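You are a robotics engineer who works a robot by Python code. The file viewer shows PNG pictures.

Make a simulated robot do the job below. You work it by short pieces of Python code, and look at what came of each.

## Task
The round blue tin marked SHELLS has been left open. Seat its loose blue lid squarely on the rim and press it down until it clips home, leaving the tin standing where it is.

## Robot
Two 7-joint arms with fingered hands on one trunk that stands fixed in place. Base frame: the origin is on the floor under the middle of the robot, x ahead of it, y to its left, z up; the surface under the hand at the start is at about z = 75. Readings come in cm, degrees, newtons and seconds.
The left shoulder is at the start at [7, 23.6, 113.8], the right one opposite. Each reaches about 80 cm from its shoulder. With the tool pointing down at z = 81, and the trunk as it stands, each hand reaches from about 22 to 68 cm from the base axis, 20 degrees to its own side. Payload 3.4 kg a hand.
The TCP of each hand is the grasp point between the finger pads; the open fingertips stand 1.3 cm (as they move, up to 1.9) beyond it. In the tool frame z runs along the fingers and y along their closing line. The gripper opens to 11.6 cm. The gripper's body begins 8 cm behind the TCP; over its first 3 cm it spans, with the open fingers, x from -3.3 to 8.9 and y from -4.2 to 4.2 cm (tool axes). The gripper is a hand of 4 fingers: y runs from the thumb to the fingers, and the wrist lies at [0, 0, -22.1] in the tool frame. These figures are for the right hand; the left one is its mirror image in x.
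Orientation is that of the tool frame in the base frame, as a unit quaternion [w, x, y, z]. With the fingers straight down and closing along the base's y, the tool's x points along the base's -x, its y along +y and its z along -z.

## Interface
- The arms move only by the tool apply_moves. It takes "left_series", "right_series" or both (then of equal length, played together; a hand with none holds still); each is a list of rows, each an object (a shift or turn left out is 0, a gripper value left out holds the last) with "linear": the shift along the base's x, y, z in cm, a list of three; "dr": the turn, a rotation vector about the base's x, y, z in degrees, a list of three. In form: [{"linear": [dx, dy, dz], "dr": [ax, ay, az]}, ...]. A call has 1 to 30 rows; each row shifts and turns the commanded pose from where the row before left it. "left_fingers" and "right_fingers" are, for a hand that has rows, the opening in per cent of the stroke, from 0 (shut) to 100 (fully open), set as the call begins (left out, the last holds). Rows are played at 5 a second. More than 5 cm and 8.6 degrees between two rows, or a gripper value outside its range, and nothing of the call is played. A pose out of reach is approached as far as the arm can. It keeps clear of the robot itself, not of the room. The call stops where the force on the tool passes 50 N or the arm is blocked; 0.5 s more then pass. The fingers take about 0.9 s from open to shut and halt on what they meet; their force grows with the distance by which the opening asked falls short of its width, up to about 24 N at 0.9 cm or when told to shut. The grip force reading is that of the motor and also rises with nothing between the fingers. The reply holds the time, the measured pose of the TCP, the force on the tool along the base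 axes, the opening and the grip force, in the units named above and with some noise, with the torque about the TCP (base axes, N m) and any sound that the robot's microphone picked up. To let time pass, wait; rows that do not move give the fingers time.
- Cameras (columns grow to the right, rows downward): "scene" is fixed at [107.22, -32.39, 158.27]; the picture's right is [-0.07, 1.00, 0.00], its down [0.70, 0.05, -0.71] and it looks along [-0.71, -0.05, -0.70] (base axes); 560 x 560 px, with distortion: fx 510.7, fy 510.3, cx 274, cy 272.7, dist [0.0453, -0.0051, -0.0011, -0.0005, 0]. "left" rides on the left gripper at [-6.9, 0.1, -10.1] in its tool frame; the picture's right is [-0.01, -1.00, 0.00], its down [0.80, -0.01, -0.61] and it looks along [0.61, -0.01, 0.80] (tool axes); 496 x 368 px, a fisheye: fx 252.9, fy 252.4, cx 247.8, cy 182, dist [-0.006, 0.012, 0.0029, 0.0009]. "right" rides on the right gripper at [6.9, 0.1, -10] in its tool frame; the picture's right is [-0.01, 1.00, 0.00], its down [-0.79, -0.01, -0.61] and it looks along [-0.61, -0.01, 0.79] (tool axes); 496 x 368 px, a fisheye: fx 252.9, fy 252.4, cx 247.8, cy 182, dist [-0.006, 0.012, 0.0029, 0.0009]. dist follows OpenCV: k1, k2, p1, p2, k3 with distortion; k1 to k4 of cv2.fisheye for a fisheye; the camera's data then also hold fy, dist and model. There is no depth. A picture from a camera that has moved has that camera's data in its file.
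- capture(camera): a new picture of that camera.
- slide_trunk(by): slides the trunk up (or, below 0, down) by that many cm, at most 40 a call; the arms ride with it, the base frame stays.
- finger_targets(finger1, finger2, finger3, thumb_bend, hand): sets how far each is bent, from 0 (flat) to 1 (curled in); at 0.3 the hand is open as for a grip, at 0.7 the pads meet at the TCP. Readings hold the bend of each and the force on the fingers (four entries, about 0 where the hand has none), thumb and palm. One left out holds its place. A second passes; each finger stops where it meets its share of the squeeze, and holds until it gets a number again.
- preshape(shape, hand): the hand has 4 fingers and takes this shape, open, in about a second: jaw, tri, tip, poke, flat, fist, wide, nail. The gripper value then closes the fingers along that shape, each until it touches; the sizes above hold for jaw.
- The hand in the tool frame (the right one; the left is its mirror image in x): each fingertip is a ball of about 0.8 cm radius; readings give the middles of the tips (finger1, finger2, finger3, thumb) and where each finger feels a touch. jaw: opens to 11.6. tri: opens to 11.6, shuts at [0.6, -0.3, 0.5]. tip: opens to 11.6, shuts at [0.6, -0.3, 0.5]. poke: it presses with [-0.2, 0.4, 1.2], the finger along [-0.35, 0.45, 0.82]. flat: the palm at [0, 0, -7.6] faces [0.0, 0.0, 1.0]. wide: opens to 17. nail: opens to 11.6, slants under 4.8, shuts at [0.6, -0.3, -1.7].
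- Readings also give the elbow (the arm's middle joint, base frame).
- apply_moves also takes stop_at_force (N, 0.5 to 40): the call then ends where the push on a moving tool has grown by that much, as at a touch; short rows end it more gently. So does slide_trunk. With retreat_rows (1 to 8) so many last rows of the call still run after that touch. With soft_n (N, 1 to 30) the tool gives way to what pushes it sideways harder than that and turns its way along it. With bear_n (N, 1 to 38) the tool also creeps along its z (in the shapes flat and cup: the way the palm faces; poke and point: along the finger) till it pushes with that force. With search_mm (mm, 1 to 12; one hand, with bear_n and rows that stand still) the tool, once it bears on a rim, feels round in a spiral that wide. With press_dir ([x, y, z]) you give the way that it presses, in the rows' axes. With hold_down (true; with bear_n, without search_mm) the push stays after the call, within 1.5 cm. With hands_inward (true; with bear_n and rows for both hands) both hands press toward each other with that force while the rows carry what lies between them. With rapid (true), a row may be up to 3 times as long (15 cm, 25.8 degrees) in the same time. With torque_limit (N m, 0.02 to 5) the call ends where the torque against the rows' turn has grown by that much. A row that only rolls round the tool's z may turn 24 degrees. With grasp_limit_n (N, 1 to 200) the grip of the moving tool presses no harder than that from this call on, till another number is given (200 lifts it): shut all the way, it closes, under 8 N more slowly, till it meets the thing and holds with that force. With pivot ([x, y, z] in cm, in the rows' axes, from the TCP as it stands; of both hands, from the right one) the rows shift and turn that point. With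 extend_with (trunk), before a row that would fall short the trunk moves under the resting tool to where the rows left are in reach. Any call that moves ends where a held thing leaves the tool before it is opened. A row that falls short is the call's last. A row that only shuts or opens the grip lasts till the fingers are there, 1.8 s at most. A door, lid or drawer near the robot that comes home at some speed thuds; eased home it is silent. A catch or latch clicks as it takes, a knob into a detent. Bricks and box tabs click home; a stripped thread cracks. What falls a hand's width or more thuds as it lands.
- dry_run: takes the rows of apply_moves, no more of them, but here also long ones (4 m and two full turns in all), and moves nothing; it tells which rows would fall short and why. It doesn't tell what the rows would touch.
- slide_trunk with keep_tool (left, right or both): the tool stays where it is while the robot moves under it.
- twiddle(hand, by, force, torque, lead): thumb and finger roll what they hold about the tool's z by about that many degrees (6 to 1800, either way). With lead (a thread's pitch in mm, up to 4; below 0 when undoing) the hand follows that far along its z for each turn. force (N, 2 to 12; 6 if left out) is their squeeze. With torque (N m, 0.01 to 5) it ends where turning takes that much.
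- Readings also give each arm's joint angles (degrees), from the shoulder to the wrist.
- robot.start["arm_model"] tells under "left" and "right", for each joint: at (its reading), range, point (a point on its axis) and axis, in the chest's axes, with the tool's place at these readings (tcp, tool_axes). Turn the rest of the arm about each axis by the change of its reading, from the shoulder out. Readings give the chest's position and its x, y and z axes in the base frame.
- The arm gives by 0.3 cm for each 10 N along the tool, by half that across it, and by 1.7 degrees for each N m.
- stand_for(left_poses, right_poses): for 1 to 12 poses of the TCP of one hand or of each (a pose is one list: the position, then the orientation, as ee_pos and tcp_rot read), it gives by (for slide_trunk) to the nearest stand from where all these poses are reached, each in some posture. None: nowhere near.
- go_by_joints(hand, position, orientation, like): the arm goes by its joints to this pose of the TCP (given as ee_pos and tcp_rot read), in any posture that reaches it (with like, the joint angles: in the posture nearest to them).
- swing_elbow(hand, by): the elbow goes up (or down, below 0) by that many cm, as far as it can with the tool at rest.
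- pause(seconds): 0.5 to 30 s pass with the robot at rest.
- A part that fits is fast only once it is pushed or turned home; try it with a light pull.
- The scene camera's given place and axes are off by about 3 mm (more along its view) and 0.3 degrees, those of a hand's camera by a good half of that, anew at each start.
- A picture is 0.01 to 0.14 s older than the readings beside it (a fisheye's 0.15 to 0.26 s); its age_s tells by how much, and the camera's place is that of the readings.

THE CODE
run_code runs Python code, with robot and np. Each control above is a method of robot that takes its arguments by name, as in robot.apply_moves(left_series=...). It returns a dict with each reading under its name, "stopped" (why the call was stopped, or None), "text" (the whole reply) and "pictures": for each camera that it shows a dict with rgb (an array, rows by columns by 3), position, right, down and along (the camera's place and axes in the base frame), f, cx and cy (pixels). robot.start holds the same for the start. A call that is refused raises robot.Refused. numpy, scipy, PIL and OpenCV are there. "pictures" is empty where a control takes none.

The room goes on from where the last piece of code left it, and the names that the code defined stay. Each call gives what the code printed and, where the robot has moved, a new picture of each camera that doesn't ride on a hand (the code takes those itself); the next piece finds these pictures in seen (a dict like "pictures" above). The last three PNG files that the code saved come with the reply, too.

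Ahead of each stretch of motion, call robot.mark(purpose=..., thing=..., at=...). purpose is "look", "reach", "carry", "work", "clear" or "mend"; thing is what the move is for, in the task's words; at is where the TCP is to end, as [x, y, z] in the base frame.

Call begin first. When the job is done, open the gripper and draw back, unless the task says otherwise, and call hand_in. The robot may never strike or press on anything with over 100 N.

Request:
begin()

```text
The code runs in /workdir/runs/start0.
time: 0.0
left_ee_pos: [47.03, -7.08, 118.56]
left_tcp_rot: [-0.001, 0.001, 1.0, 0.001]
left_force: [0.5, -0.2, -0.5]
left_moment: [-0.04, 0.03, 0.0]
left_gripper_width: 11.58
left_grip_force: 0.0
left_shape: jaw
left_bend: [0.3, 0.3, 0.3, 0.3]
left_finger forces: [0.0, 0.0, 0.0, 0.1, 0.0, 0.0]
left_fingertips: [[-1.93, 6.56, 0.57], [1.94, 6.59, 0.48], [1.93, -6.59, 0.55], [-1.95, -6.58, 0.43]]
left_joint angles: [120.5, -14.8, -79.7, 34.0, -73.9, 114.8, -34.9]
left_elbow: [28.85, 14.01, 127.07]
right_ee_pos: [31.82, -43.2, 101.23]
right_tcp_rot: [-0.001, 0.0, 1.0, 0.001]
right_force: [0.7, 0.4, 0.3]
right_moment: [0.02, 0.0, -0.03]
right_gripper_width: 11.6
right_grip_force: 0.0
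right_shape: jaw
right_bend: [0.3, 0.3, 0.3, 0.3]
right_finger forces: [0.0, 0.0, 0.0, 0.1, 0.0, 0.1]
right_fingertips: [[1.93, 6.64, 0.53], [-1.87, 6.53, 0.49], [-1.9, -6.58, 0.5], [1.87, -6.6, 0.53]]
right_joint angles: [16.8, 143.3, -28.4, 122.5, -45.2, 64.6, 90.0]
right_elbow: [3.31, -41.03, 134.65]
trunk travel left (down, up): [-64.4, 29.6]
chest position: [0.22, -0.15, 113.82]
chest axes: [[1.0, 0.0002, -0.002], [-0.0002, 1.0, 0.0018], [0.002, -0.0018, 1.0]]
at 0 s; pictures: scene
```

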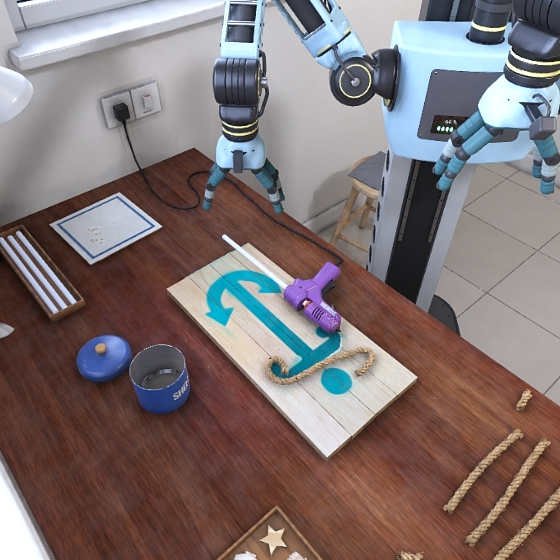

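```python
import numpy as np, cv2
from PIL import Image
print(robot.start.keys())
for c in ['scene','left','right']:
    r=robot.capture(camera=c)
    p=r['pictures'][c]
    print(c,{k:v for k,v in p.items() if k!='rgb'})
    globals()['P_'+c]=p
im=P_scene['rgb']
Image.fromarray(im[315:435,65:205]).resize((1120,960),Image.BICUBIC).save('z.png')
Image.fromarray(P_left['rgb']).resize((992,736),Image.BICUBIC).save('l.png')
Image.fromarray(P_right['rgb']).resize((992,736),Image.BICUBIC).save('r.png')
print(robot.start['arm_model'])
```

```text
dict_keys(['stopped', 'text', 'time', 'left_ee_pos', 'left_tcp_rot', 'left_force', 'left_moment', 'left_gripper_width', 'left_grip_force', 'left_shape', 'left_bend', 'left_finger forces', 'left_fingertips', 'left_joint angles', 'left_elbow', 'right_ee_pos', 'right_tcp_rot', 'right_force', 'right_moment', 'right_gripper_width', 'right_grip_force', 'right_shape', 'right_bend', 'right_finger forces', 'right_fingertips', 'right_joint angles', 'right_elbow', 'trunk travel left (down, up)', 'chest position', 'chest axes', 'pictures', 'arm_model'])
scene {'position': array([107.22, -32.39, 158.27]), 'right': array([-0.0691,  0.9976,  0.    ]), 'down': array([ 0.702 ,  0.0486, -0.7105]), 'along': array([-0.7088, -0.0491, -0.7037]), 'f': 510.7, 'cx': 274.0, 'cy': 272.7, 'fy': 510.3, 'dist': array([ 0.0453, -0.0051, -0.0011, -0.0005,  0.    ]), 'model': 'radial', 'age_s': 0.019}
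left {'position': array([ 53.87,  -6.94, 128.54]), 'right': array([ 1.05e-02, -1.00e+00,  4.00e-04]), 'down': array([-0.7942, -0.008 ,  0.6076]), 'along': array([-0.6076, -0.0067, -0.7942]), 'f': 252.9, 'cx': 247.8, 'cy': 182.0, 'fy': 252.4, 'dist': array([-0.006 ,  0.012 ,  0.0029,  0.0009]), 'model': 'fisheye', 'age_s': 0.245}
right {'position': array([ 24.95, -43.16, 111.33]), 'right': array([ 8.6e-03,  1.0e+00, -5.0e-04]), 'down': array([ 0.7939, -0.0066,  0.608 ]), 'along': array([ 0.608 , -0.0056, -0.794 ]), 'f': 252.9, 'cx': 247.8, 'cy': 182.0, 'fy': 252.4, 'dist': array([-0.006 ,  0.012 ,  0.0029,  0.0009]), 'model': 'fisheye', 'age_s': 0.165}
{'left': {'at': [120.45, -14.84, -79.72, 33.97, -73.89, 114.82, -34.91], 'range': [[-66.0, 170.0], [-23.0, 147.0], [-147.0, 147.0], [2.0, 144.0], [-164.0, 164.0], [-115.0, 115.0], [-172.0, 172.0]], 'point': [[6.77, 17.12, -0.01], [6.77, 23.81, -0.02], [13.6, 21.72, 4.02], [28.65, 14.1, 13.52], [35.75, 8.74, 18.35], [46.44, -6.6, 27.09], [46.46, -6.61, 21.59]], 'axis': [[0.0, -1.0, 0.0018], [-0.5086, 0.0015, 0.861], [-0.8323, 0.2553, -0.4921], [0.4611, -0.174, -0.8701], [-0.5183, 0.7431, -0.4233], [0.82, 0.5724, 0.001], [-0.003, 0.0025, 1.0]], 'slides': [False, False, False, False, False, False, False], 'tcp': [46.51, -6.65, 4.94], 'tool_axes': [[-1.0, -0.0002, -0.003], [-0.0002, 1.0, -0.0025], [0.003, -0.0025, -1.0]]}, 'right': {'at': [16.78, 143.3, -28.41, 122.55, -45.18, 64.58, 89.99], 'range': [[-66.0, 170.0], [-23.0, 147.0], [-147.0, 147.0], [2.0, 144.0], [-164.0, 164.0], [-115.0, 115.0], [-172.0, 172.0]], 'point': [[6.77, -16.72, 0.05], [6.77, -23.41, 0.06], [4.85, -28.3, 6.37], [3.04, -40.81, 21.03], [12.69, -42.84, 18.72], [31.36, -42.86, 9.92], [31.37, -42.87, 4.42]], 'axis': [[0.0, -1.0, 0.0018], [-0.9568, -0.0005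, -0.2907], [-0.2331, -0.5962, 0.7682], [0.3024, 0.7064, 0.64], [0.9045, -0.0008, -0.4265], [-0.0002, 1.0, -0.0023], [0.0031, -0.0023, -1.0]], 'slides': [False, False, False, False, False, False, False], 'tcp': [31.42, -42.91, -12.22], 'tool_axes': [[-1.0, -0.0004, -0.0031], [-0.0004, 1.0, -0.0023], [0.0031, -0.0023, -1.0]]}}
at 0 s; pictures: z.png, l.png, r.png
```

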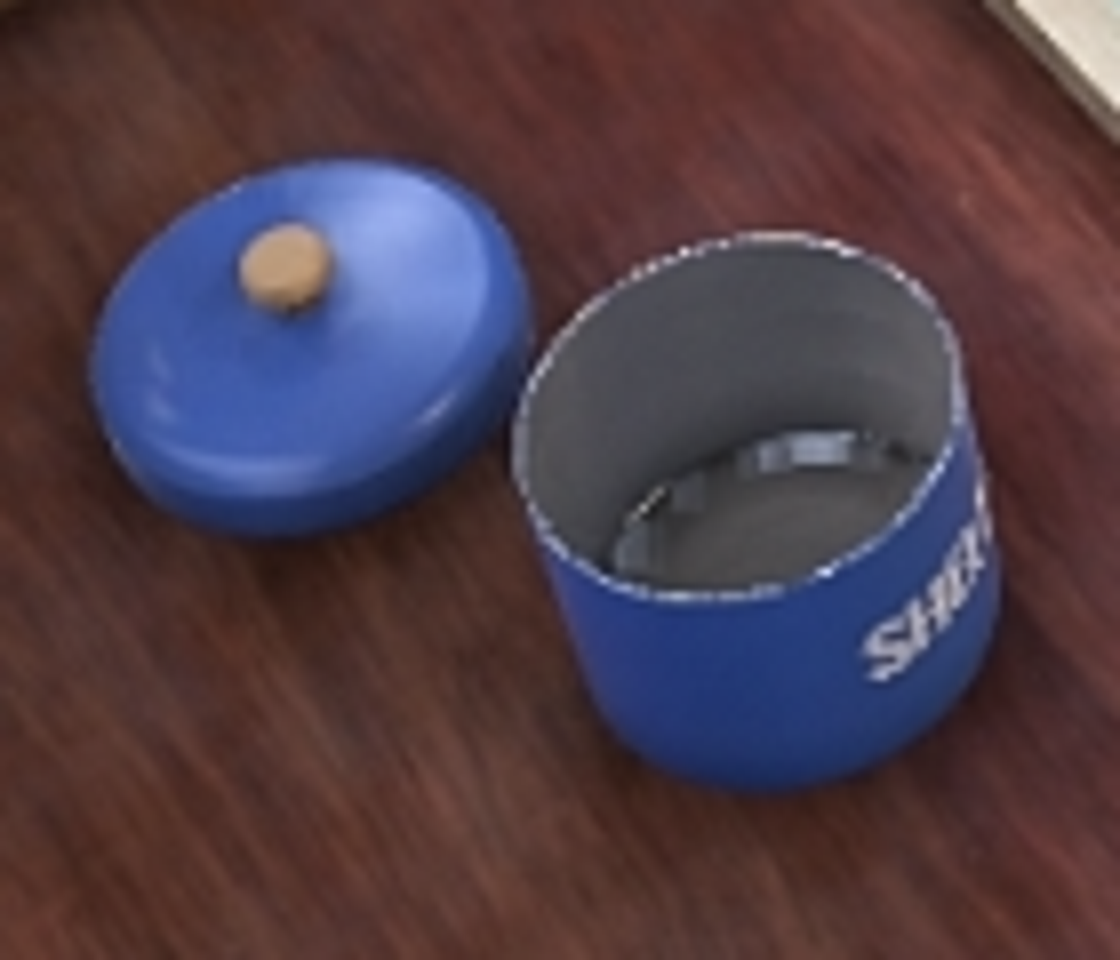

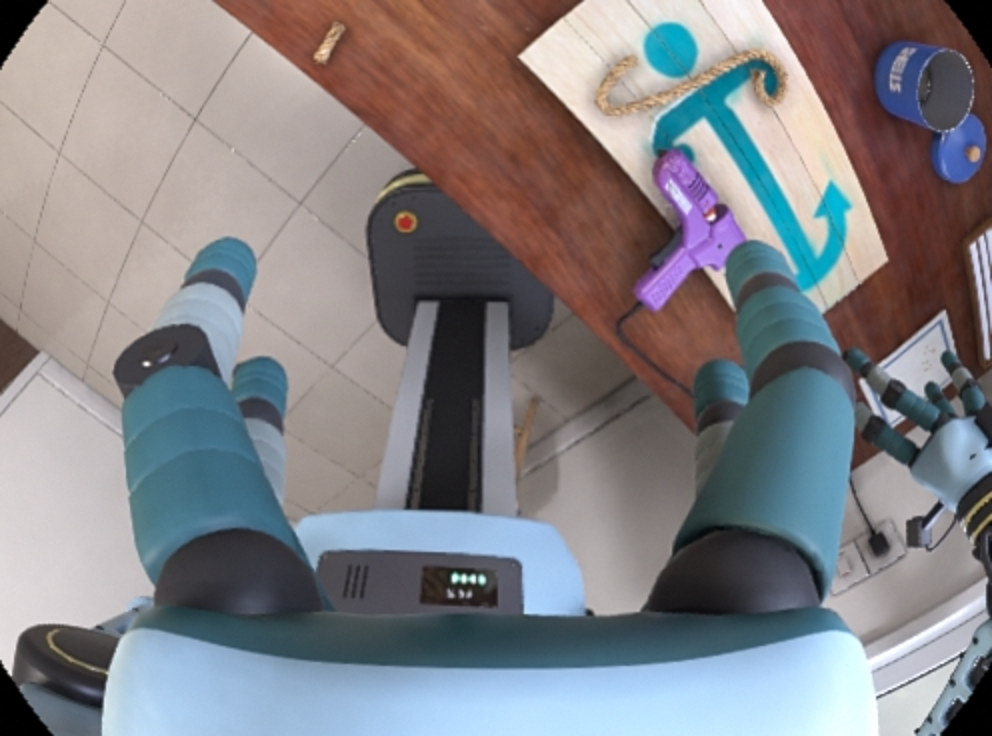

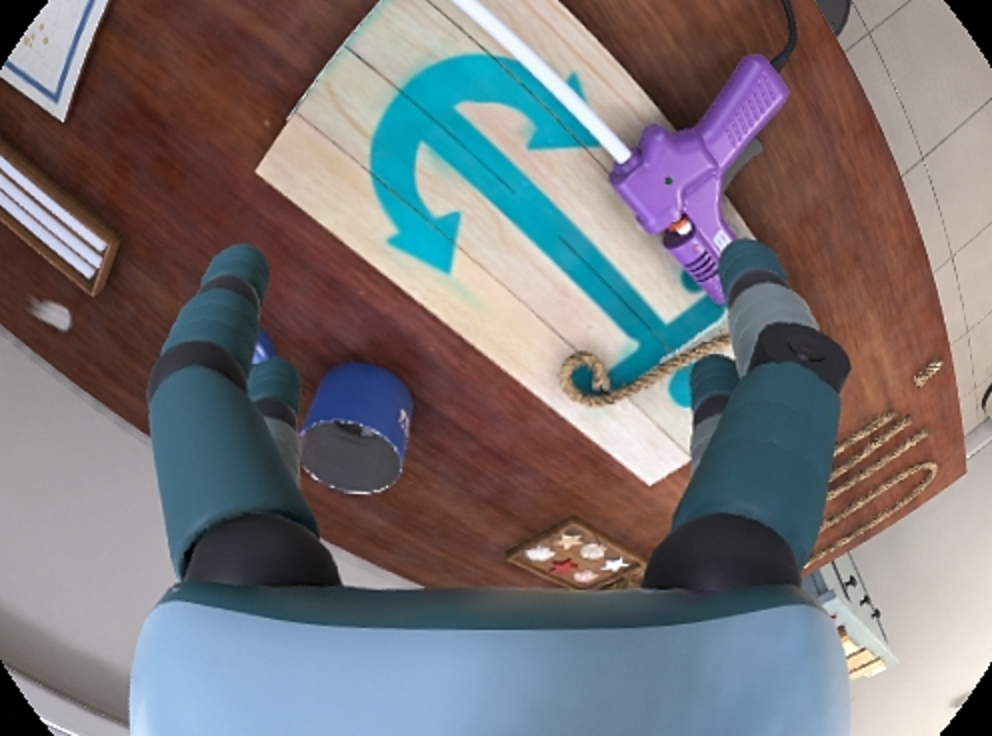

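```python
from scipy.optimize import least_squares
from scipy.spatial.transform import Rotation as Rot
def proj(P,X):
    X=np.atleast_2d(X).astype(float)-P['position']
    x=X@P['right'];y=X@P['down'];z=X@P['along']
    d=P['dist']
    if P['model']=='fisheye':
        r=np.hypot(x,y);th=np.arctan2(r,z)
        td=th*(1+d[0]*th**2+d[1]*th**4+d[2]*th**6+d[3]*th**8)
        s=td/np.maximum(r,1e-9)
        u,v=x*s,y*s
    else:
        a,b=x/z,y/z;r2=a*a+b*b
        k=1+d[0]*r2+d[1]*r2**2+d[4]*r2**3
        u=a*k+2*d[2]*a*b+d[3]*(r2+2*a*a);v=b*k+d[2]*(r2+2*b*b)+2*d[3]*a*b
    return np.c_[P['f']*u+P['cx'],P['fy']*v+P['cy']]
def ray(P,uv):
    K=np.array([[P['f'],0,P['cx']],[0,P['fy'],P['cy']],[0,0,1.]])
    uv=np.array(uv,float).reshape(-1,1,2)
    if P['model']=='fisheye': n=cv2.fisheye.undistortPoints(uv,K,np.array(P['dist']))
    else: n=cv2.undistortPoints(uv,K,np.array(P['dist']))
    n=n.reshape(-1,2)
    d=n[:,:1]*P['right']+n[:,1:]*P['down']+P['along']
    return d/np.linalg.norm(d,axis=1,keepdims=True)
def onz(P,uv,z):
    d=ray(P,uv);t=(z-P['position'][2])/d[:,2]
    return P['position']+d*t[:,None]
def tri(obs):
    A=np.zeros((3,3));b=np.zeros(3)
    for P,uv in obs:
        d=ray(P,uv)[0];M=np.eye(3)-np.outer(d,d);A+=M;b+=M@P['position']
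    X=np.linalg.solve(A,b)
    return X,[proj(P,X)[0]-np.array(uv) for P,uv in obs]
def avg(c,n=6):
    ps=[robot.capture(camera=c)['pictures'][c] for i in range(n)]
    P=dict(ps[0]);P['rgb']=np.mean([p['rgb'].astype(float) for p in ps],0).round().astype(np.uint8)
    for k in ['position','right','down','along']:
        P[k]=np.mean([p[k] for p in ps],0)
    return P
def crop(P,x0,y0,x1,y1,s,name,curves=[],pts=[]):
    im=cv2.resize(P['rgb'][y0:y1,x0:x1],None,fx=s,fy=s,interpolation=cv2.INTER_CUBIC)
    for c in curves:
        uv=(proj(P,c)-[x0,y0]+.5)*s-.5
        for q in uv: cv2.circle(im,(int(round(q[0])),int(round(q[1]))),1,(255,255,0),-1)
    for p in pts:
        q=(np.array(p)-[x0,y0]+.5)*s-.5
        cv2.circle(im,(int(round(q[0])),int(round(q[1]))),2,(255,0,0),-1)
    Image.fromarray(im).save(name)
def unc(pts,x0,y0,s): return (np.array(pts,float)+.5)/s-.5+[x0,y0]
def circ(c,r,n=90):
    t=np.linspace(0,2*np.pi,n,endpoint=False)
    return np.c_[c[0]+r*np.cos(t),c[1]+r*np.sin(t),np.full(n,c[2])]
S0=avg('scene');L0=avg('left');R0=avg('right')
crop(S0,65,315,205,435,8,'z.png')
crop(L0,426,10,496,100,10,'l.png')
crop(R0,120,160,220,260,10,'r.png')
print(tri([(S0,unc([285,266],65,315,8)),(L0,unc([973,154],0,0,2))]))
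print(tri([(S0,unc([742,415],65,315,8)),(L0,unc([946,90],0,0,2)),(R0,unc([351,457],0,0,2))]))
print(tri([(S0,[167,289]),(L0,unc([888,260],0,0,2)),(R0,unc([256,172],0,0,2))]))
print(tri([(S0,[327.5,457]),(R0,unc([650,486],0,0,2))]))
```

```text
(array([ 50.70511468, -69.13480452,  79.21137199]), [array([1.18100512, 2.28096075]), array([1.05195728, 1.54471623])])
(array([ 56.82134056, -56.12055205,  83.06559187]), [array([1.42797398, 2.59060878]), array([0.36369205, 2.03308224]), array([-0.83693839,  1.1631466 ])])
(array([ 33.07738152, -60.54444404,  77.69326318]), [array([0.7627603 , 1.39369097]), array([0.6378919 , 0.95496195]), array([-0.17779481, -0.06037928])])
(array([ 68.11478604, -26.38637245,  77.32165739]), [array([-0.65482692,  0.15752312]), array([ 0.48361475, -0.04563962])])
at 0 s; pictures: z.png, l.png, r.png
```

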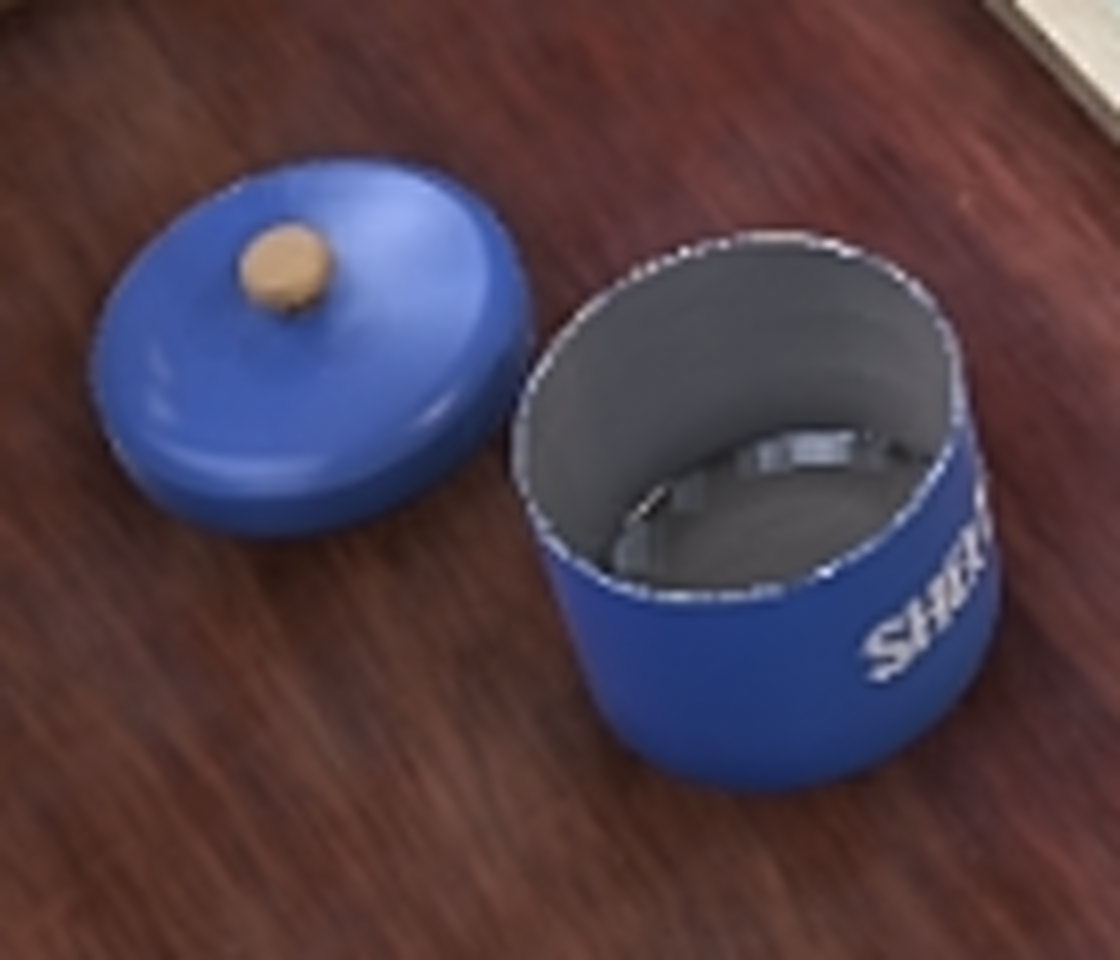

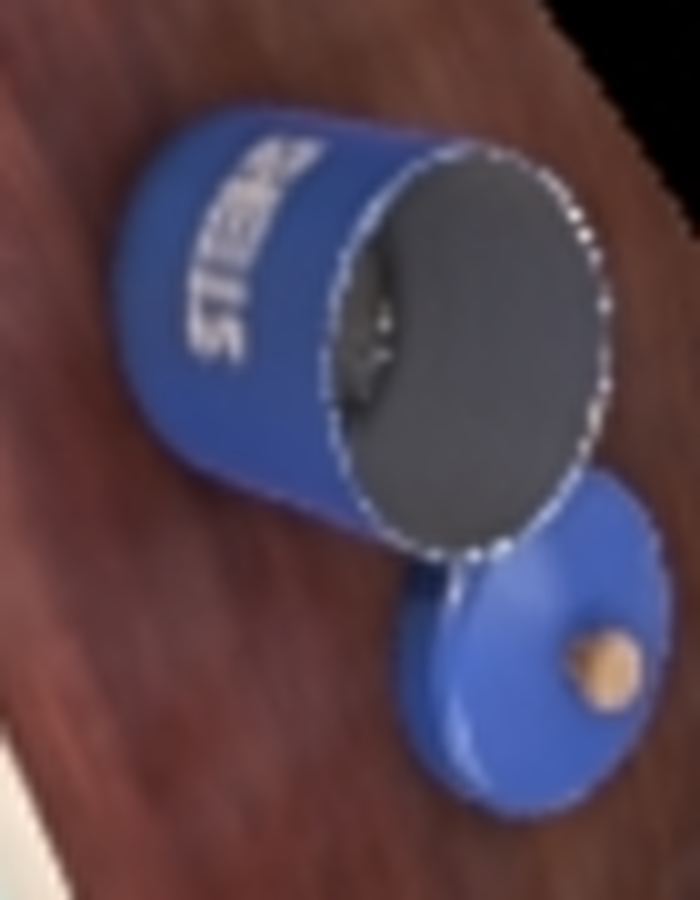

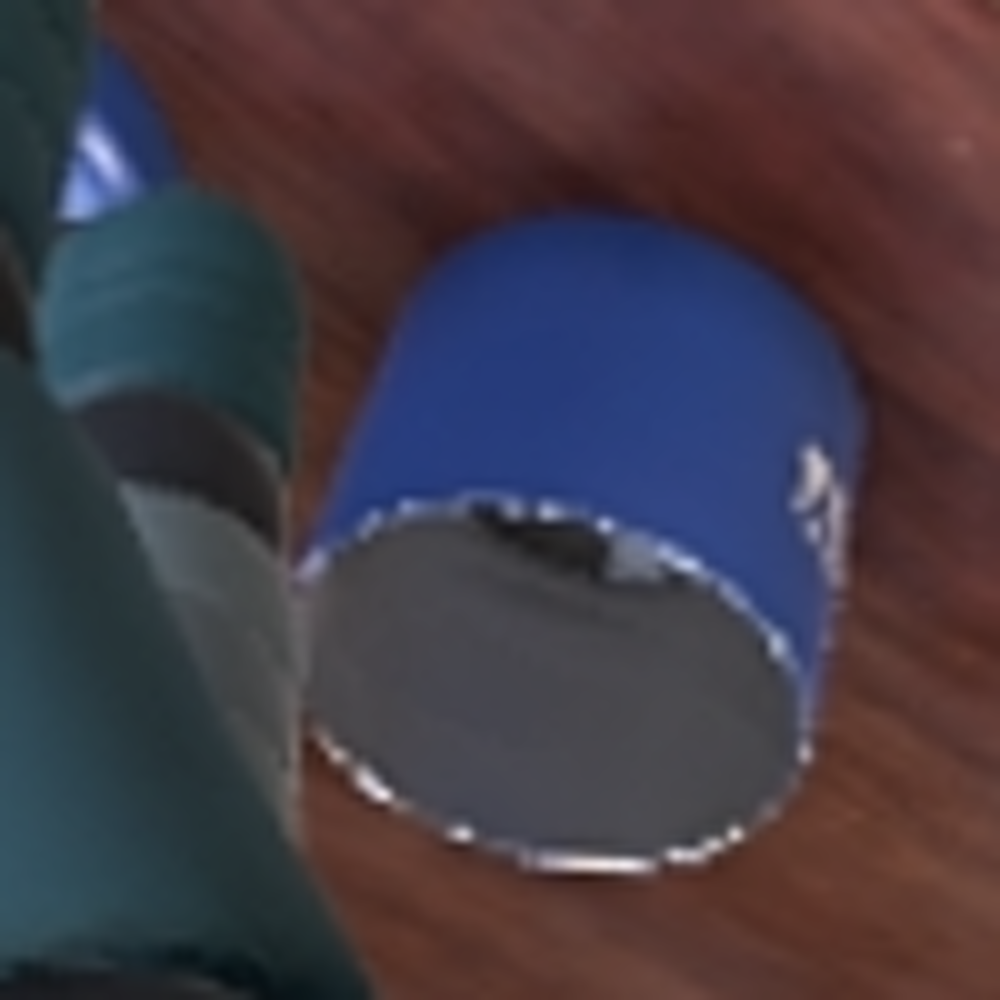

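```python
rimS=unc([(770,236),(685,252),(640,272),(570,335),(530,390),(519,440),(528,500),(560,550),(610,583),(680,597),(760,593),(825,573),(900,516),(945,455),(961,410),(955,350),(915,285),(850,250)],65,315,8)
rimL=unc([(460,149),(510,156),(548,180),(580,215),(592,240),(605,303),(606,383),(594,420),(560,490),(505,546),(472,555),(435,553),(390,530),(360,485),(335,400),(330,350),(345,270),(380,205),(420,168)],426,10,10)
rimR=unc([(310,565),(375,518),(410,507),(480,498),(548,513),(605,524),(685,560),(740,602),(778,645),(802,700),(805,752),(775,808),(735,835),(690,856),(600,864),(540,860),(460,833),(375,790),(325,742)],120,160,10)
def rimres(p,obs):
    out=[]
    for P,uv in obs:
        c=proj(P,circ(p[:3],p[3],1440))
        X=onz(P,uv,p[2]);sg=np.sign(np.linalg.norm(X[:,:2]-p[:2],axis=1)-p[3])
        out+=list(sg*np.min(np.linalg.norm(c[None]-uv[:,None],axis=2),axis=1))
    return np.array(out)
def rimres2(p,obs):
    out=[]
    for P,uv in obs:
        X=onz(P,uv,p[2]);out+=list(np.linalg.norm(X[:,:2]-p[:2],axis=1)-p[3])
    return np.array(out)
for obs in [[(S0,rimS),(L0,rimL),(R0,rimR)],[(S0,rimS),(R0,rimR)],[(L0,rimL),(R0,rimR)],[(S0,rimS),(L0,rimL)]]:
    f=least_squares(rimres2,[56.8,-56,83,4.8],args=(obs,));print(f.x.round(2),np.std(f.fun).round(3))
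for z in [82.5,83,83.5]:
  for o in [(S0,rimS),(L0,rimL),(R0,rimR)]:
    f=least_squares(lambda q:rimres2(np.array([q[0],q[1],z,q[2]]),[o]),[56.8,-56,4.8]);print(z,f.x.round(2),np.std(f.fun).round(3))
crop(S0,65,315,205,435,8,'z.png',[circ([56.6,-56.3,83],4.9),circ([56.6,-56.3,75],4.9),circ([50.4,-69.3,75],5.2),circ([50.4,-69.3,76.5],5.2),circ([50.4,-69.3,79.2],1.1,30)])
def Rtool(yaw,tilt=0):
    return Rot.from_euler('z',yaw,degrees=True)*Rot.from_quat([0,1,0,0])
def q_of(R): 
    q=R.as_quat();return [q[3],q[0],q[1],q[2]]
def R_of(q): return Rot.from_quat([q[1],q[2],q[3],q[0]])
for yaw in [-90,-60,-45,-30,0,30,60,90]:
    q=q_of(Rtool(yaw))
    r=robot.stand_for(right_poses=[[50.5,-69.2,78]+q,[50.5,-69.2,90]+q,[56.7,-56.2,90]+q,[56.7,-56.2,84]+q])
    print(yaw,r['text'] if isinstance(r,dict) else r)
```

```text
[ 56.72 -56.2   83.18   4.72] 0.316
[ 56.43 -56.3   83.37   4.71] 0.117
[ 57.22 -56.42  82.68   4.74] 0.05
[ 56.79 -56.08  83.34   4.72] 0.379
82.5 [ 55.83 -56.71   4.8 ] 0.044
82.5 [ 57.22 -56.59   4.75] 0.05
82.5 [ 57.43 -56.53   4.79] 0.041
83 [ 56.17 -56.55   4.77] 0.044
83 [ 57.18 -56.05   4.7 ] 0.05
83 [ 56.86 -56.3    4.71] 0.041
83.5 [ 56.51 -56.39   4.74] 0.043
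83.5 [ 57.15 -55.51   4.65] 0.049
83.5 [ 56.3  -56.07   4.62] 0.04
-90 by: None
-60 by: None
-45 by: None
-30 by: None
0 by: None
30 by: None
60 by: None
90 by: None
at 0 s; pictures: scene, z.png
```

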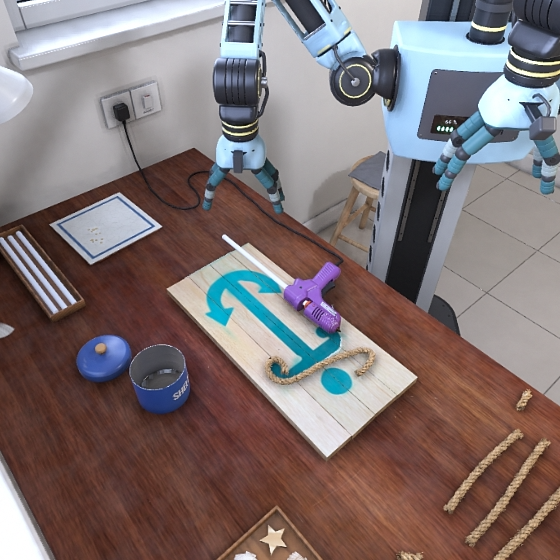

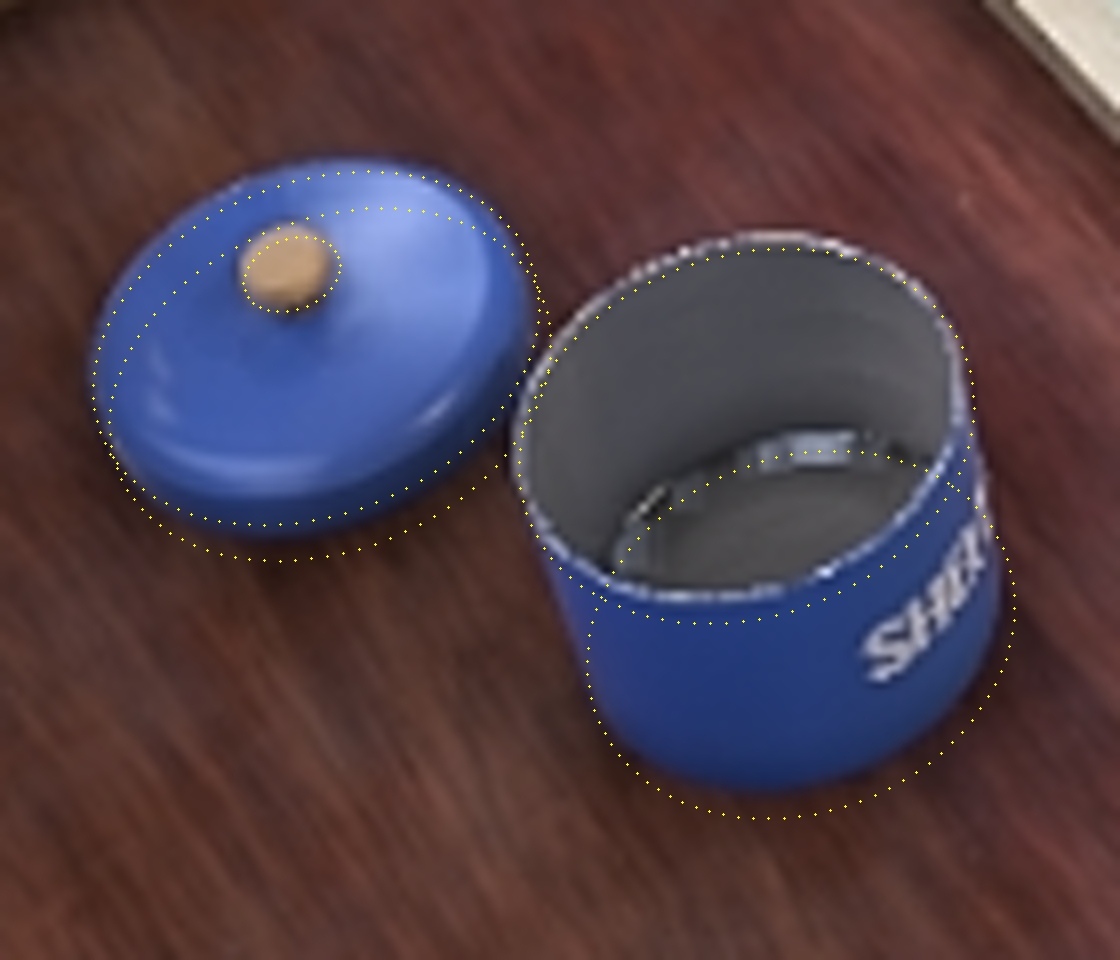

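```python
def Rtool(yaw,tilt=0):
    return Rot.from_euler('z',yaw,degrees=True)*Rot.from_euler('y',-tilt,degrees=True)*Rot.from_quat([0,1,0,0])
for tilt in [20,24,27,30,35,40]:
  for yaw in [-46,-40]:
    q=q_of(Rtool(yaw,tilt))
    r=robot.stand_for(right_poses=[[50.8,-69.5,78.3]+q,[50.5,-69.2,90]+q,[56.7,-56.2,90]+q,[56.7,-56.2,84]+q])
    print(tilt,yaw,r['text'] if isinstance(r,dict) else r)
p0=np.array(robot.start['right_ee_pos']);Rs=R_of(robot.start['right_tcp_rot'])
for tilt in [27,30,33,36]:
    dr=(Rtool(-45,tilt)*Rs.inv()).as_rotvec(degrees=True)
    rows=[{'linear':list(np.array([48,-66.5,88])-p0),'dr':list(dr)},{'linear':[2.6,-2.7,-9.3]},{'linear':[0,0,11]},{'linear':[6.2,13,0]},{'linear':[0,0,-5]}]
    print(tilt,robot.dry_run(right_series=rows)['text'])
```

```text
20 -46 by: None
20 -40 by: None
24 -46 by: -10.0
24 -40 by: -10.0
27 -46 by: -10.0
27 -40 by: -10.0
30 -46 by: -10.0
30 -40 by: -10.0
35 -46 by: -10.0
35 -40 by: -10.0
40 -46 by: -10.0
40 -40 by: -10.0
27 every row is in reach
right fingertips at the last pose, as now bent (base frame): [[60.3, -50.5, 83.5], [62.7, -52.9, 85.2], [53.4, -62.2, 85.2], [51.0, -59.8, 83.5]]
30 every row is in reach
right fingertips at the last pose, as now bent (base frame): [[60.4, -50.5, 83.4], [62.7, -52.8, 85.3], [53.4, -62.2, 85.4], [51.1, -59.9, 83.4]]
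33 every row is in reach
right fingertips at the last pose, as now bent (base frame): [[60.4, -50.6, 83.3], [62.7, -52.8, 85.4], [53.4, -62.2, 85.4], [51.1, -59.9, 83.4]]
36 every row is in reach
right fingertips at the last pose, as now bent (base frame): [[60.5, -50.6, 83.3], [62.7, -52.8, 85.5], [53.3, -62.1, 85.5], [51.2, -60.0, 83.3]]
at 0 s; pictures: scene
```

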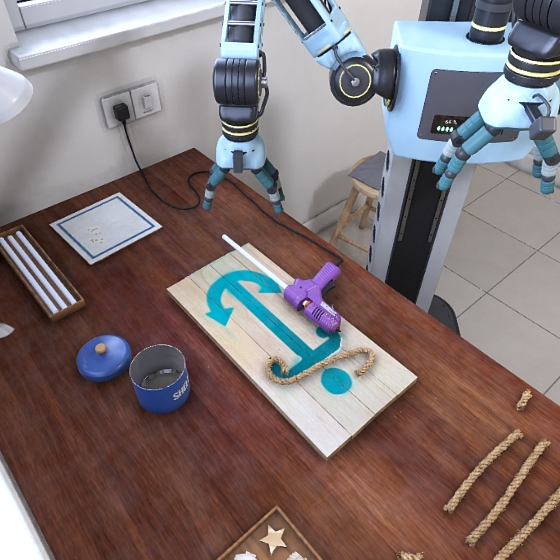

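```python
def show(r,h='right'):
    for k in ['stopped','time',h+'_ee_pos',h+'_tcp_rot',h+'_force',h+'_moment',h+'_gripper_width',h+'_grip_force',h+'_bend',h+'_finger forces',h+'_fingertips',h+'_joint angles','chest position']:
        print(k,r.get(k))
    for l in r['text'].split('\n'):
        if not l.startswith(('left_','right_ee','right_tcp','right_force','right_moment','right_grip','right_bend','right_finger f','right_fingertips','right_joint','right_elbow','right_shape','chest','trunk','time')): print('>>',l)
def rows_to(p0,R0_,p1,R1,n,ease=True):
    t=np.linspace(0,1,n+1);s=3*t**2-2*t**3 if ease else t
    rv=(R1*R0_.inv()).as_rotvec(degrees=True);d=np.array(p1)-np.array(p0)
    return [{'linear':[float(v) for v in d*k],'dr':[float(v) for v in rv*k]} for k in np.diff(s)]
RG=Rtool(-45,30)
zt=RG.apply([0,0,1]);xt=RG.apply([1,0,0]);yt=RG.apply([0,1,0])
knob=np.array([50.7,-69.3,79.0])
grasp=knob-RG.apply([0.6,-0.3,0.5])
pre=grasp-9*zt
print(grasp,pre)
robot.mark(purpose='reach',thing='blue lid',at=[float(v) for v in grasp])
r=robot.preshape(shape='tip',hand='right');show(r)
r=robot.apply_moves(right_series=rows_to(p0,Rs,pre,RG,12),right_fingers=50);show(r)
cmd=pre.copy()
R1=avg('right');S1=avg('scene')
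crop(R1,0,0,496,368,2,'r.png',[circ([56.8,-56.3,83],4.72),circ([50.7,-69.3,75.5],5.0),circ([50.7,-69.3,79],1.05,20)])
```

```text
[ 51.1027788  -69.27851473  79.7330127 ] [ 47.92079829 -66.09653422  87.52724134]
stopped None
time 0.9
right_ee_pos [31.82, -43.21, 101.25]
right_tcp_rot [-0.001, 0.0, 1.0, 0.001]
right_force [0.5, -0.4, 0.3]
right_moment [0.02, -0.01, -0.01]
right_gripper_width 11.6
right_grip_force 0.0
right_bend [0.3, 0.3, 0.3, 0.3]
right_finger forces [0.1, 0.0, 0.1, 0.1, 0.1, 0.0]
right_fingertips [[1.93, 6.64, 0.53], [-1.87, 6.53, 0.49], [-1.9, -6.58, 0.5], [1.87, -6.6, 0.53]]
right_joint angles [16.7, 143.2, -28.4, 122.4, -45.1, 64.7, 89.9]
chest position [0.23, -0.15, 113.82]
stopped None
time 4.6
right_ee_pos [47.77, -65.92, 87.66]
right_tcp_rot [0.239, 0.37, 0.893, -0.099]
right_force [-0.5, 0.0, -1.1]
right_moment [0.01, -0.02, 0.02]
right_gripper_width 5.72
right_grip_force 0.2
right_bend [0.5, 0.5, 0.5, 0.5]
right_finger forces [0.1, 0.1, 0.0, 0.0, 0.0, 0.1]
right_fingertips [[1.93, 3.68, 0.46], [-2.0, 3.72, 0.48], [-1.94, -3.7, 0.49], [1.82, -3.76, 0.41]]
right_joint angles [-28.9, 113.8, -8.6, 80.0, -84.3, 34.5, 139.0]
chest position [0.26, -0.24, 113.85]
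>> right joints allow a turn about the tool's z of: [30.0, -310.0]
at 5 s; pictures: scene, r.png
```

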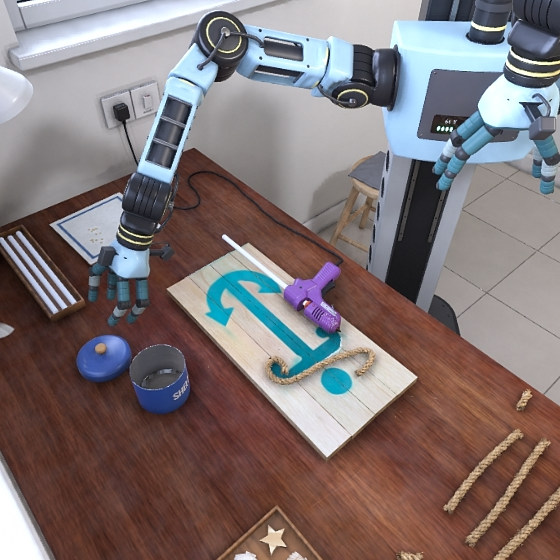

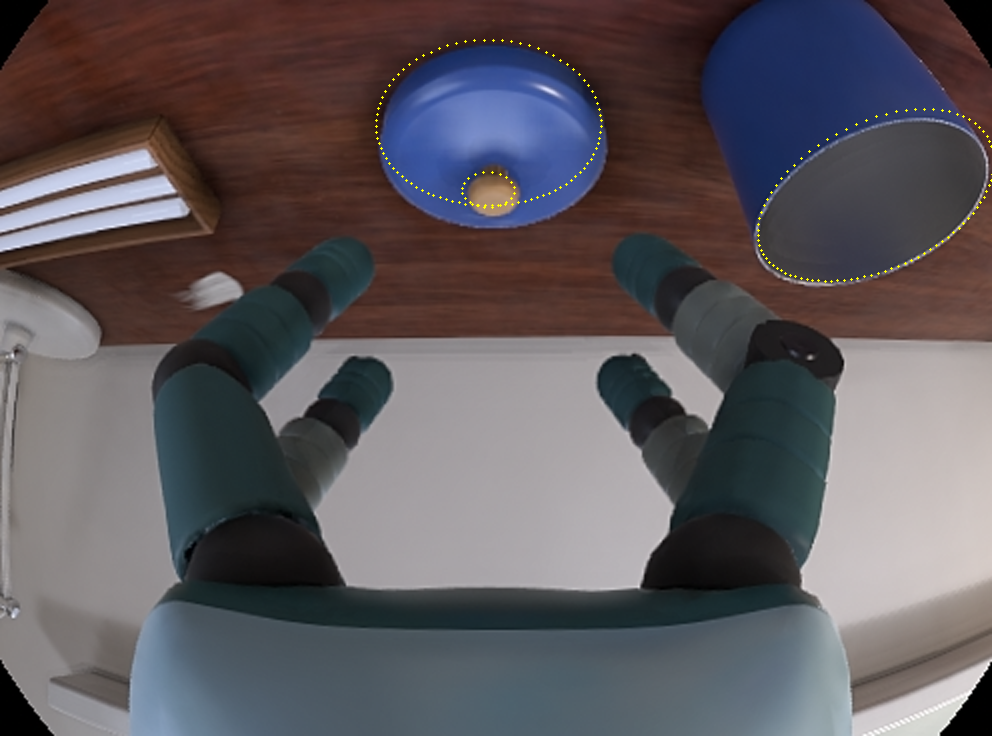

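```python
crop(R1,180,10,314,124,8,'r.png')
crop(R1,340,0,496,155,6,'t.png')
print({k:v for k,v in R1.items() if k!='rgb'})
```

```text
{'position': array([ 40.19, -58.25,  93.  ]), 'right': array([0.712 , 0.7022, 0.0041]), 'down': array([ 0.269 , -0.278 ,  0.9222]), 'along': array([ 0.6486, -0.6554, -0.3869]), 'f': 252.9, 'cx': 247.8, 'cy': 182.0, 'fy': 252.4, 'dist': array([-0.006 ,  0.012 ,  0.0029,  0.0009]), 'model': 'fisheye', 'age_s': 0.172}
at 5 s; pictures: r.png, t.png
```

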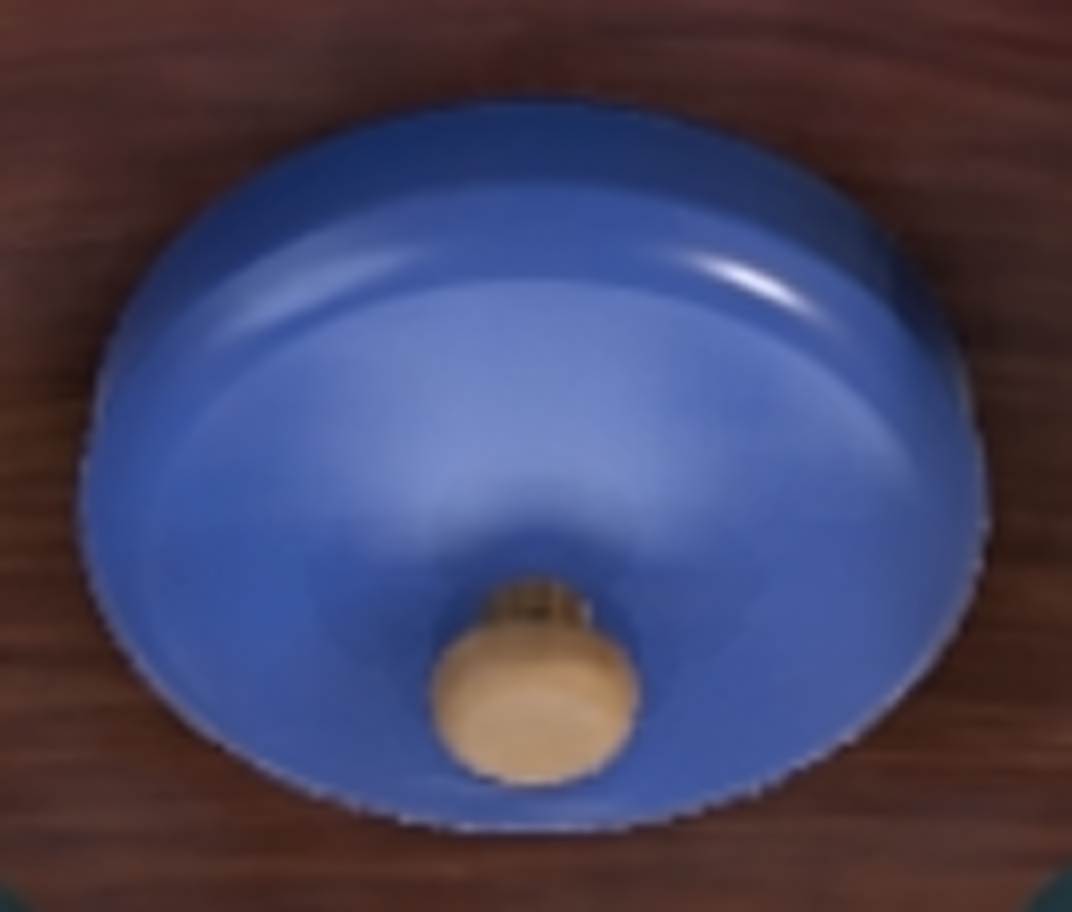

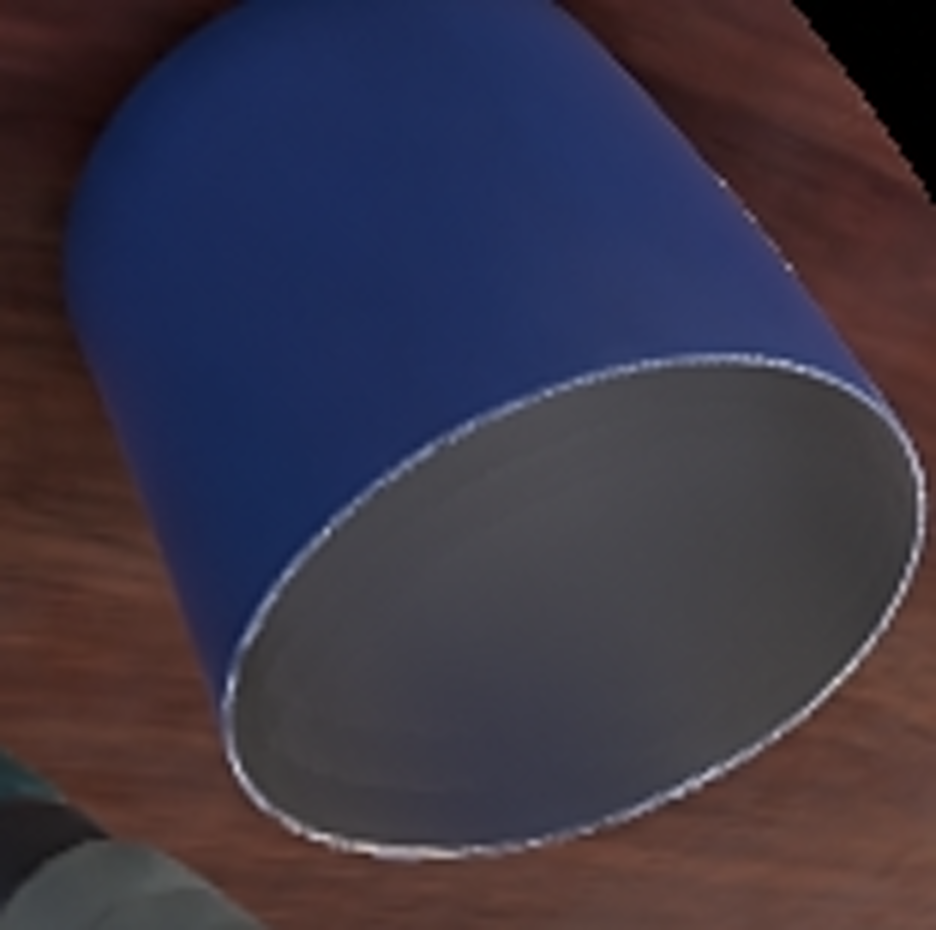

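```python
rimR1=unc([(720,358),(790,365),(850,388),(895,428),(920,490),(915,555),(885,620),(830,692),(760,748),(690,788),(600,825),(510,847),(420,853),(340,845),(275,815),(238,768),(228,712),(243,650),(280,585),(328,531),(385,481),(460,432),(550,391),(640,366)],340,0,6)
# lid in R1
botR1=unc([(540,96),(440,104),(350,130),(260,178),(190,240),(640,106),(730,135),(810,183),(880,245)],180,10,8)   # bottom edge, near side
skR1=unc([(540,183),(440,191),(340,221),(250,270),(640,192),(740,224),(830,280)],180,10,8) # top of the skirt, near side
shR1=unc([(540,280),(440,290),(340,322),(250,378),(185,445),(640,291),(740,327),(830,385),(890,450)],180,10,8) # shoulder crease
farR1=unc([(80,500),(95,590),(150,685),(230,752),(330,801),(430,826),(540,833),(650,824),(760,792),(855,738),(930,665),(975,585),(989,510)],180,10,8)
knR1=unc([(432,695),(440,735),(470,768),(535,787),(595,770),(628,735),(639,695),(625,655),(590,630),(535,620),(480,630),(445,657)],180,10,8)
knS=unc([(239,272),(250,240),(290,223),(320,234),(332,262),(320,294),(285,310),(252,300)],65,315,8)
knL=unc([(610,628),(635,642),(644,672),(634,700),(610,712),(585,700)],426,10,10)
def adj(P,e):
    Q=dict(P);M=np.array([P['right'],P['down'],P['along']]).T
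    Q['position']=P['position']+M@e[:3]
    M2=M@Rot.from_rotvec(e[3:6],degrees=True).as_matrix()
    Q['right'],Q['down'],Q['along']=M2.T
    return Q
def cres(P,uv,c,r):
    # approx signed pixel distance of the points from a level circle
    X=onz(P,uv,c[2]);d=X[:,:2]-c[:2];n=d/np.linalg.norm(d,axis=1,keepdims=True)
    Y=np.c_[c[:2]+n*r,np.full(len(n),c[2])];T=np.c_[-n[:,1],n[:,0],np.zeros(len(n))]
    a=proj(P,Y);t=proj(P,Y+T*.01)-a;t/=np.linalg.norm(t,axis=1,keepdims=True)
    e=uv-a
    return e[:,0]*t[:,1]-e[:,1]*t[:,0]
def eres(P,uv,c,a,b):
    sc=np.array([a,a,b]);o=(P['position']-c)/sc;d=ray(P,uv)/sc;d/=np.linalg.norm(d,axis=1,keepdims=True)
    dist=np.linalg.norm(np.cross(o,d),axis=1)
    return (dist-1)*a*P['f']/np.linalg.norm(P['position']-c)
botS=unc([(270,541),(200,528),(340,532),(410,503),(470,457)],65,315,8)
farS=unc([(90,370),(110,300),(170,230),(250,180),(340,158),(420,168),(480,200),(520,255)],65,315,8)
def res(x,verbose=False):
    eS,eL,eR,n0,n1=x[0:6],x[6:12],x[12:18],x[18:24],x[24:30]
    tin=x[30:34];lx,ly,zb,zs,rl,zh,rh,zk,ka,kb=x[34:44]
    S=adj(S0,eS);L=adj(L0,eL);Ra=adj(R0,eR+n0);Rb=adj(R1,eR+n1)
    o={}
    o['rimS']=cres(S,rimS,tin[:3],tin[3])/.4;o['rimL']=cres(L,rimL,tin[:3],tin[3])/.5
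    o['rimR0']=cres(Ra,rimR,tin[:3],tin[3])/.4;o['rimR1']=cres(Rb,rimR1,tin[:3],tin[3])/.4
    o['bot']=cres(Rb,botR1,np.array([lx,ly,zb]),rl)/.6;o['sk']=cres(Rb,skR1,np.array([lx,ly,zs]),rl)/.6
    o['sh']=cres(Rb,shR1,np.array([lx,ly,zh]),rh)/.6;o['far']=cres(Rb,farR1,np.array([lx,ly,zs]),rl)/.8
    o['botS']=cres(S,botS,np.array([lx,ly,zb]),rl)/.6;o['farS']=cres(S,farS,np.array([lx,ly,zs]),rl)/.6
    k=np.array([lx,ly,zk])
    o['kR']=eres(Rb,knR1,k,ka,kb)/.5;o['kS']=eres(S,knS,k,ka,kb)/.5;o['kL']=eres(L,knL,k,ka,kb)/.6
    X1=x[44:47];X2=x[47:50]
    o['b']=np.r_[proj(S,X1)[0]-[167,289],proj(L,X1)[0]-unc([888,260],0,0,2),proj(Ra,X1)[0]-unc([256,172],0,0,2),proj(S,X2)[0]-[327.5,457],proj(Ra,X2)[0]-unc([650,486],0,0,2),(X1[2]-X2[2])*10]/1.0
    o['pr']=np.r_[eS/[.25,.25,.45,.25,.25,.25],eL/[.2,.2,.2,.25,.25,.25],eR/[.15,.15,.15,.15,.15,.15],n0/[.03,.03,.03,.05,.05,.05],n1/[.03,.03,.03,.05,.05,.05]]
    if verbose:
        for k_,v in o.items(): print(k_,np.sqrt(np.mean(v**2)).round(2),end='; ')
    return np.concatenate(list(o.values()))
x0=np.r_[np.zeros(30),56.8,-56.3,83,4.72,50.8,-69.3,75.5,76.8,5,77.4,4.3,79,1.0,.7,33,-60.5,77.5,68,-26.4,77.5]
f=least_squares(res,x0);res(f.x,True);XB=f.x
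sd=np.sqrt(np.diag(np.linalg.inv(f.jac.T@f.jac)))
np.set_printoptions(suppress=True,precision=3,linewidth=150)
print();print(XB[:18].reshape(3,6));print('tin',XB[30:34],sd[30:34]);print('lid',XB[34:44],sd[34:44]);print(XB[44:])
Rb=adj(R1,XB[12:18]+XB[24:30]);lx,ly,zb,zs,rl,zh,rh,zk,ka,kb=XB[34:44]
crop(Rb,180,10,314,124,8,'r.png',[circ([lx,ly,zb],rl),circ([lx,ly,zs],rl),circ([lx,ly,zh],rh),circ([lx,ly,zk],ka,30),circ([lx,ly,zh+.2],.55,20)])
crop(Rb,340,0,496,155,6,'t.png',[circ(XB[30:33],XB[33]),circ([XB[30],XB[31],zb],XB[33])])
```

```text
rimS 0.56; rimL 0.37; rimR0 0.43; rimR1 0.44; bot 1.09; sk 1.14; sh 0.4; far 0.35; botS 0.43; farS 0.48; kR 0.42; kS 0.54; kL 0.49; b 0.33; pr 0.51; 
[[ 0.04   0.255 -0.049 -0.313 -0.143 -0.049]
 [ 0.118  0.084 -0.016  0.032  0.121  0.106]
 [-0.164  0.07  -0.149 -0.053  0.027  0.037]]
tin [ 57.132 -56.537  82.994   4.741] [0.107 0.124 0.15  0.017]
lid [ 51.059 -69.58   75.021  76.699   4.967  77.114   4.145  78.905   1.076   0.716] [0.1   0.154 0.181 0.173 0.029 0.196 0.059 0.164 0.02  0.054]
[ 33.254 -61.041  77.12   68.788 -26.393  77.112]
at 5 s; pictures: r.png, t.png
```

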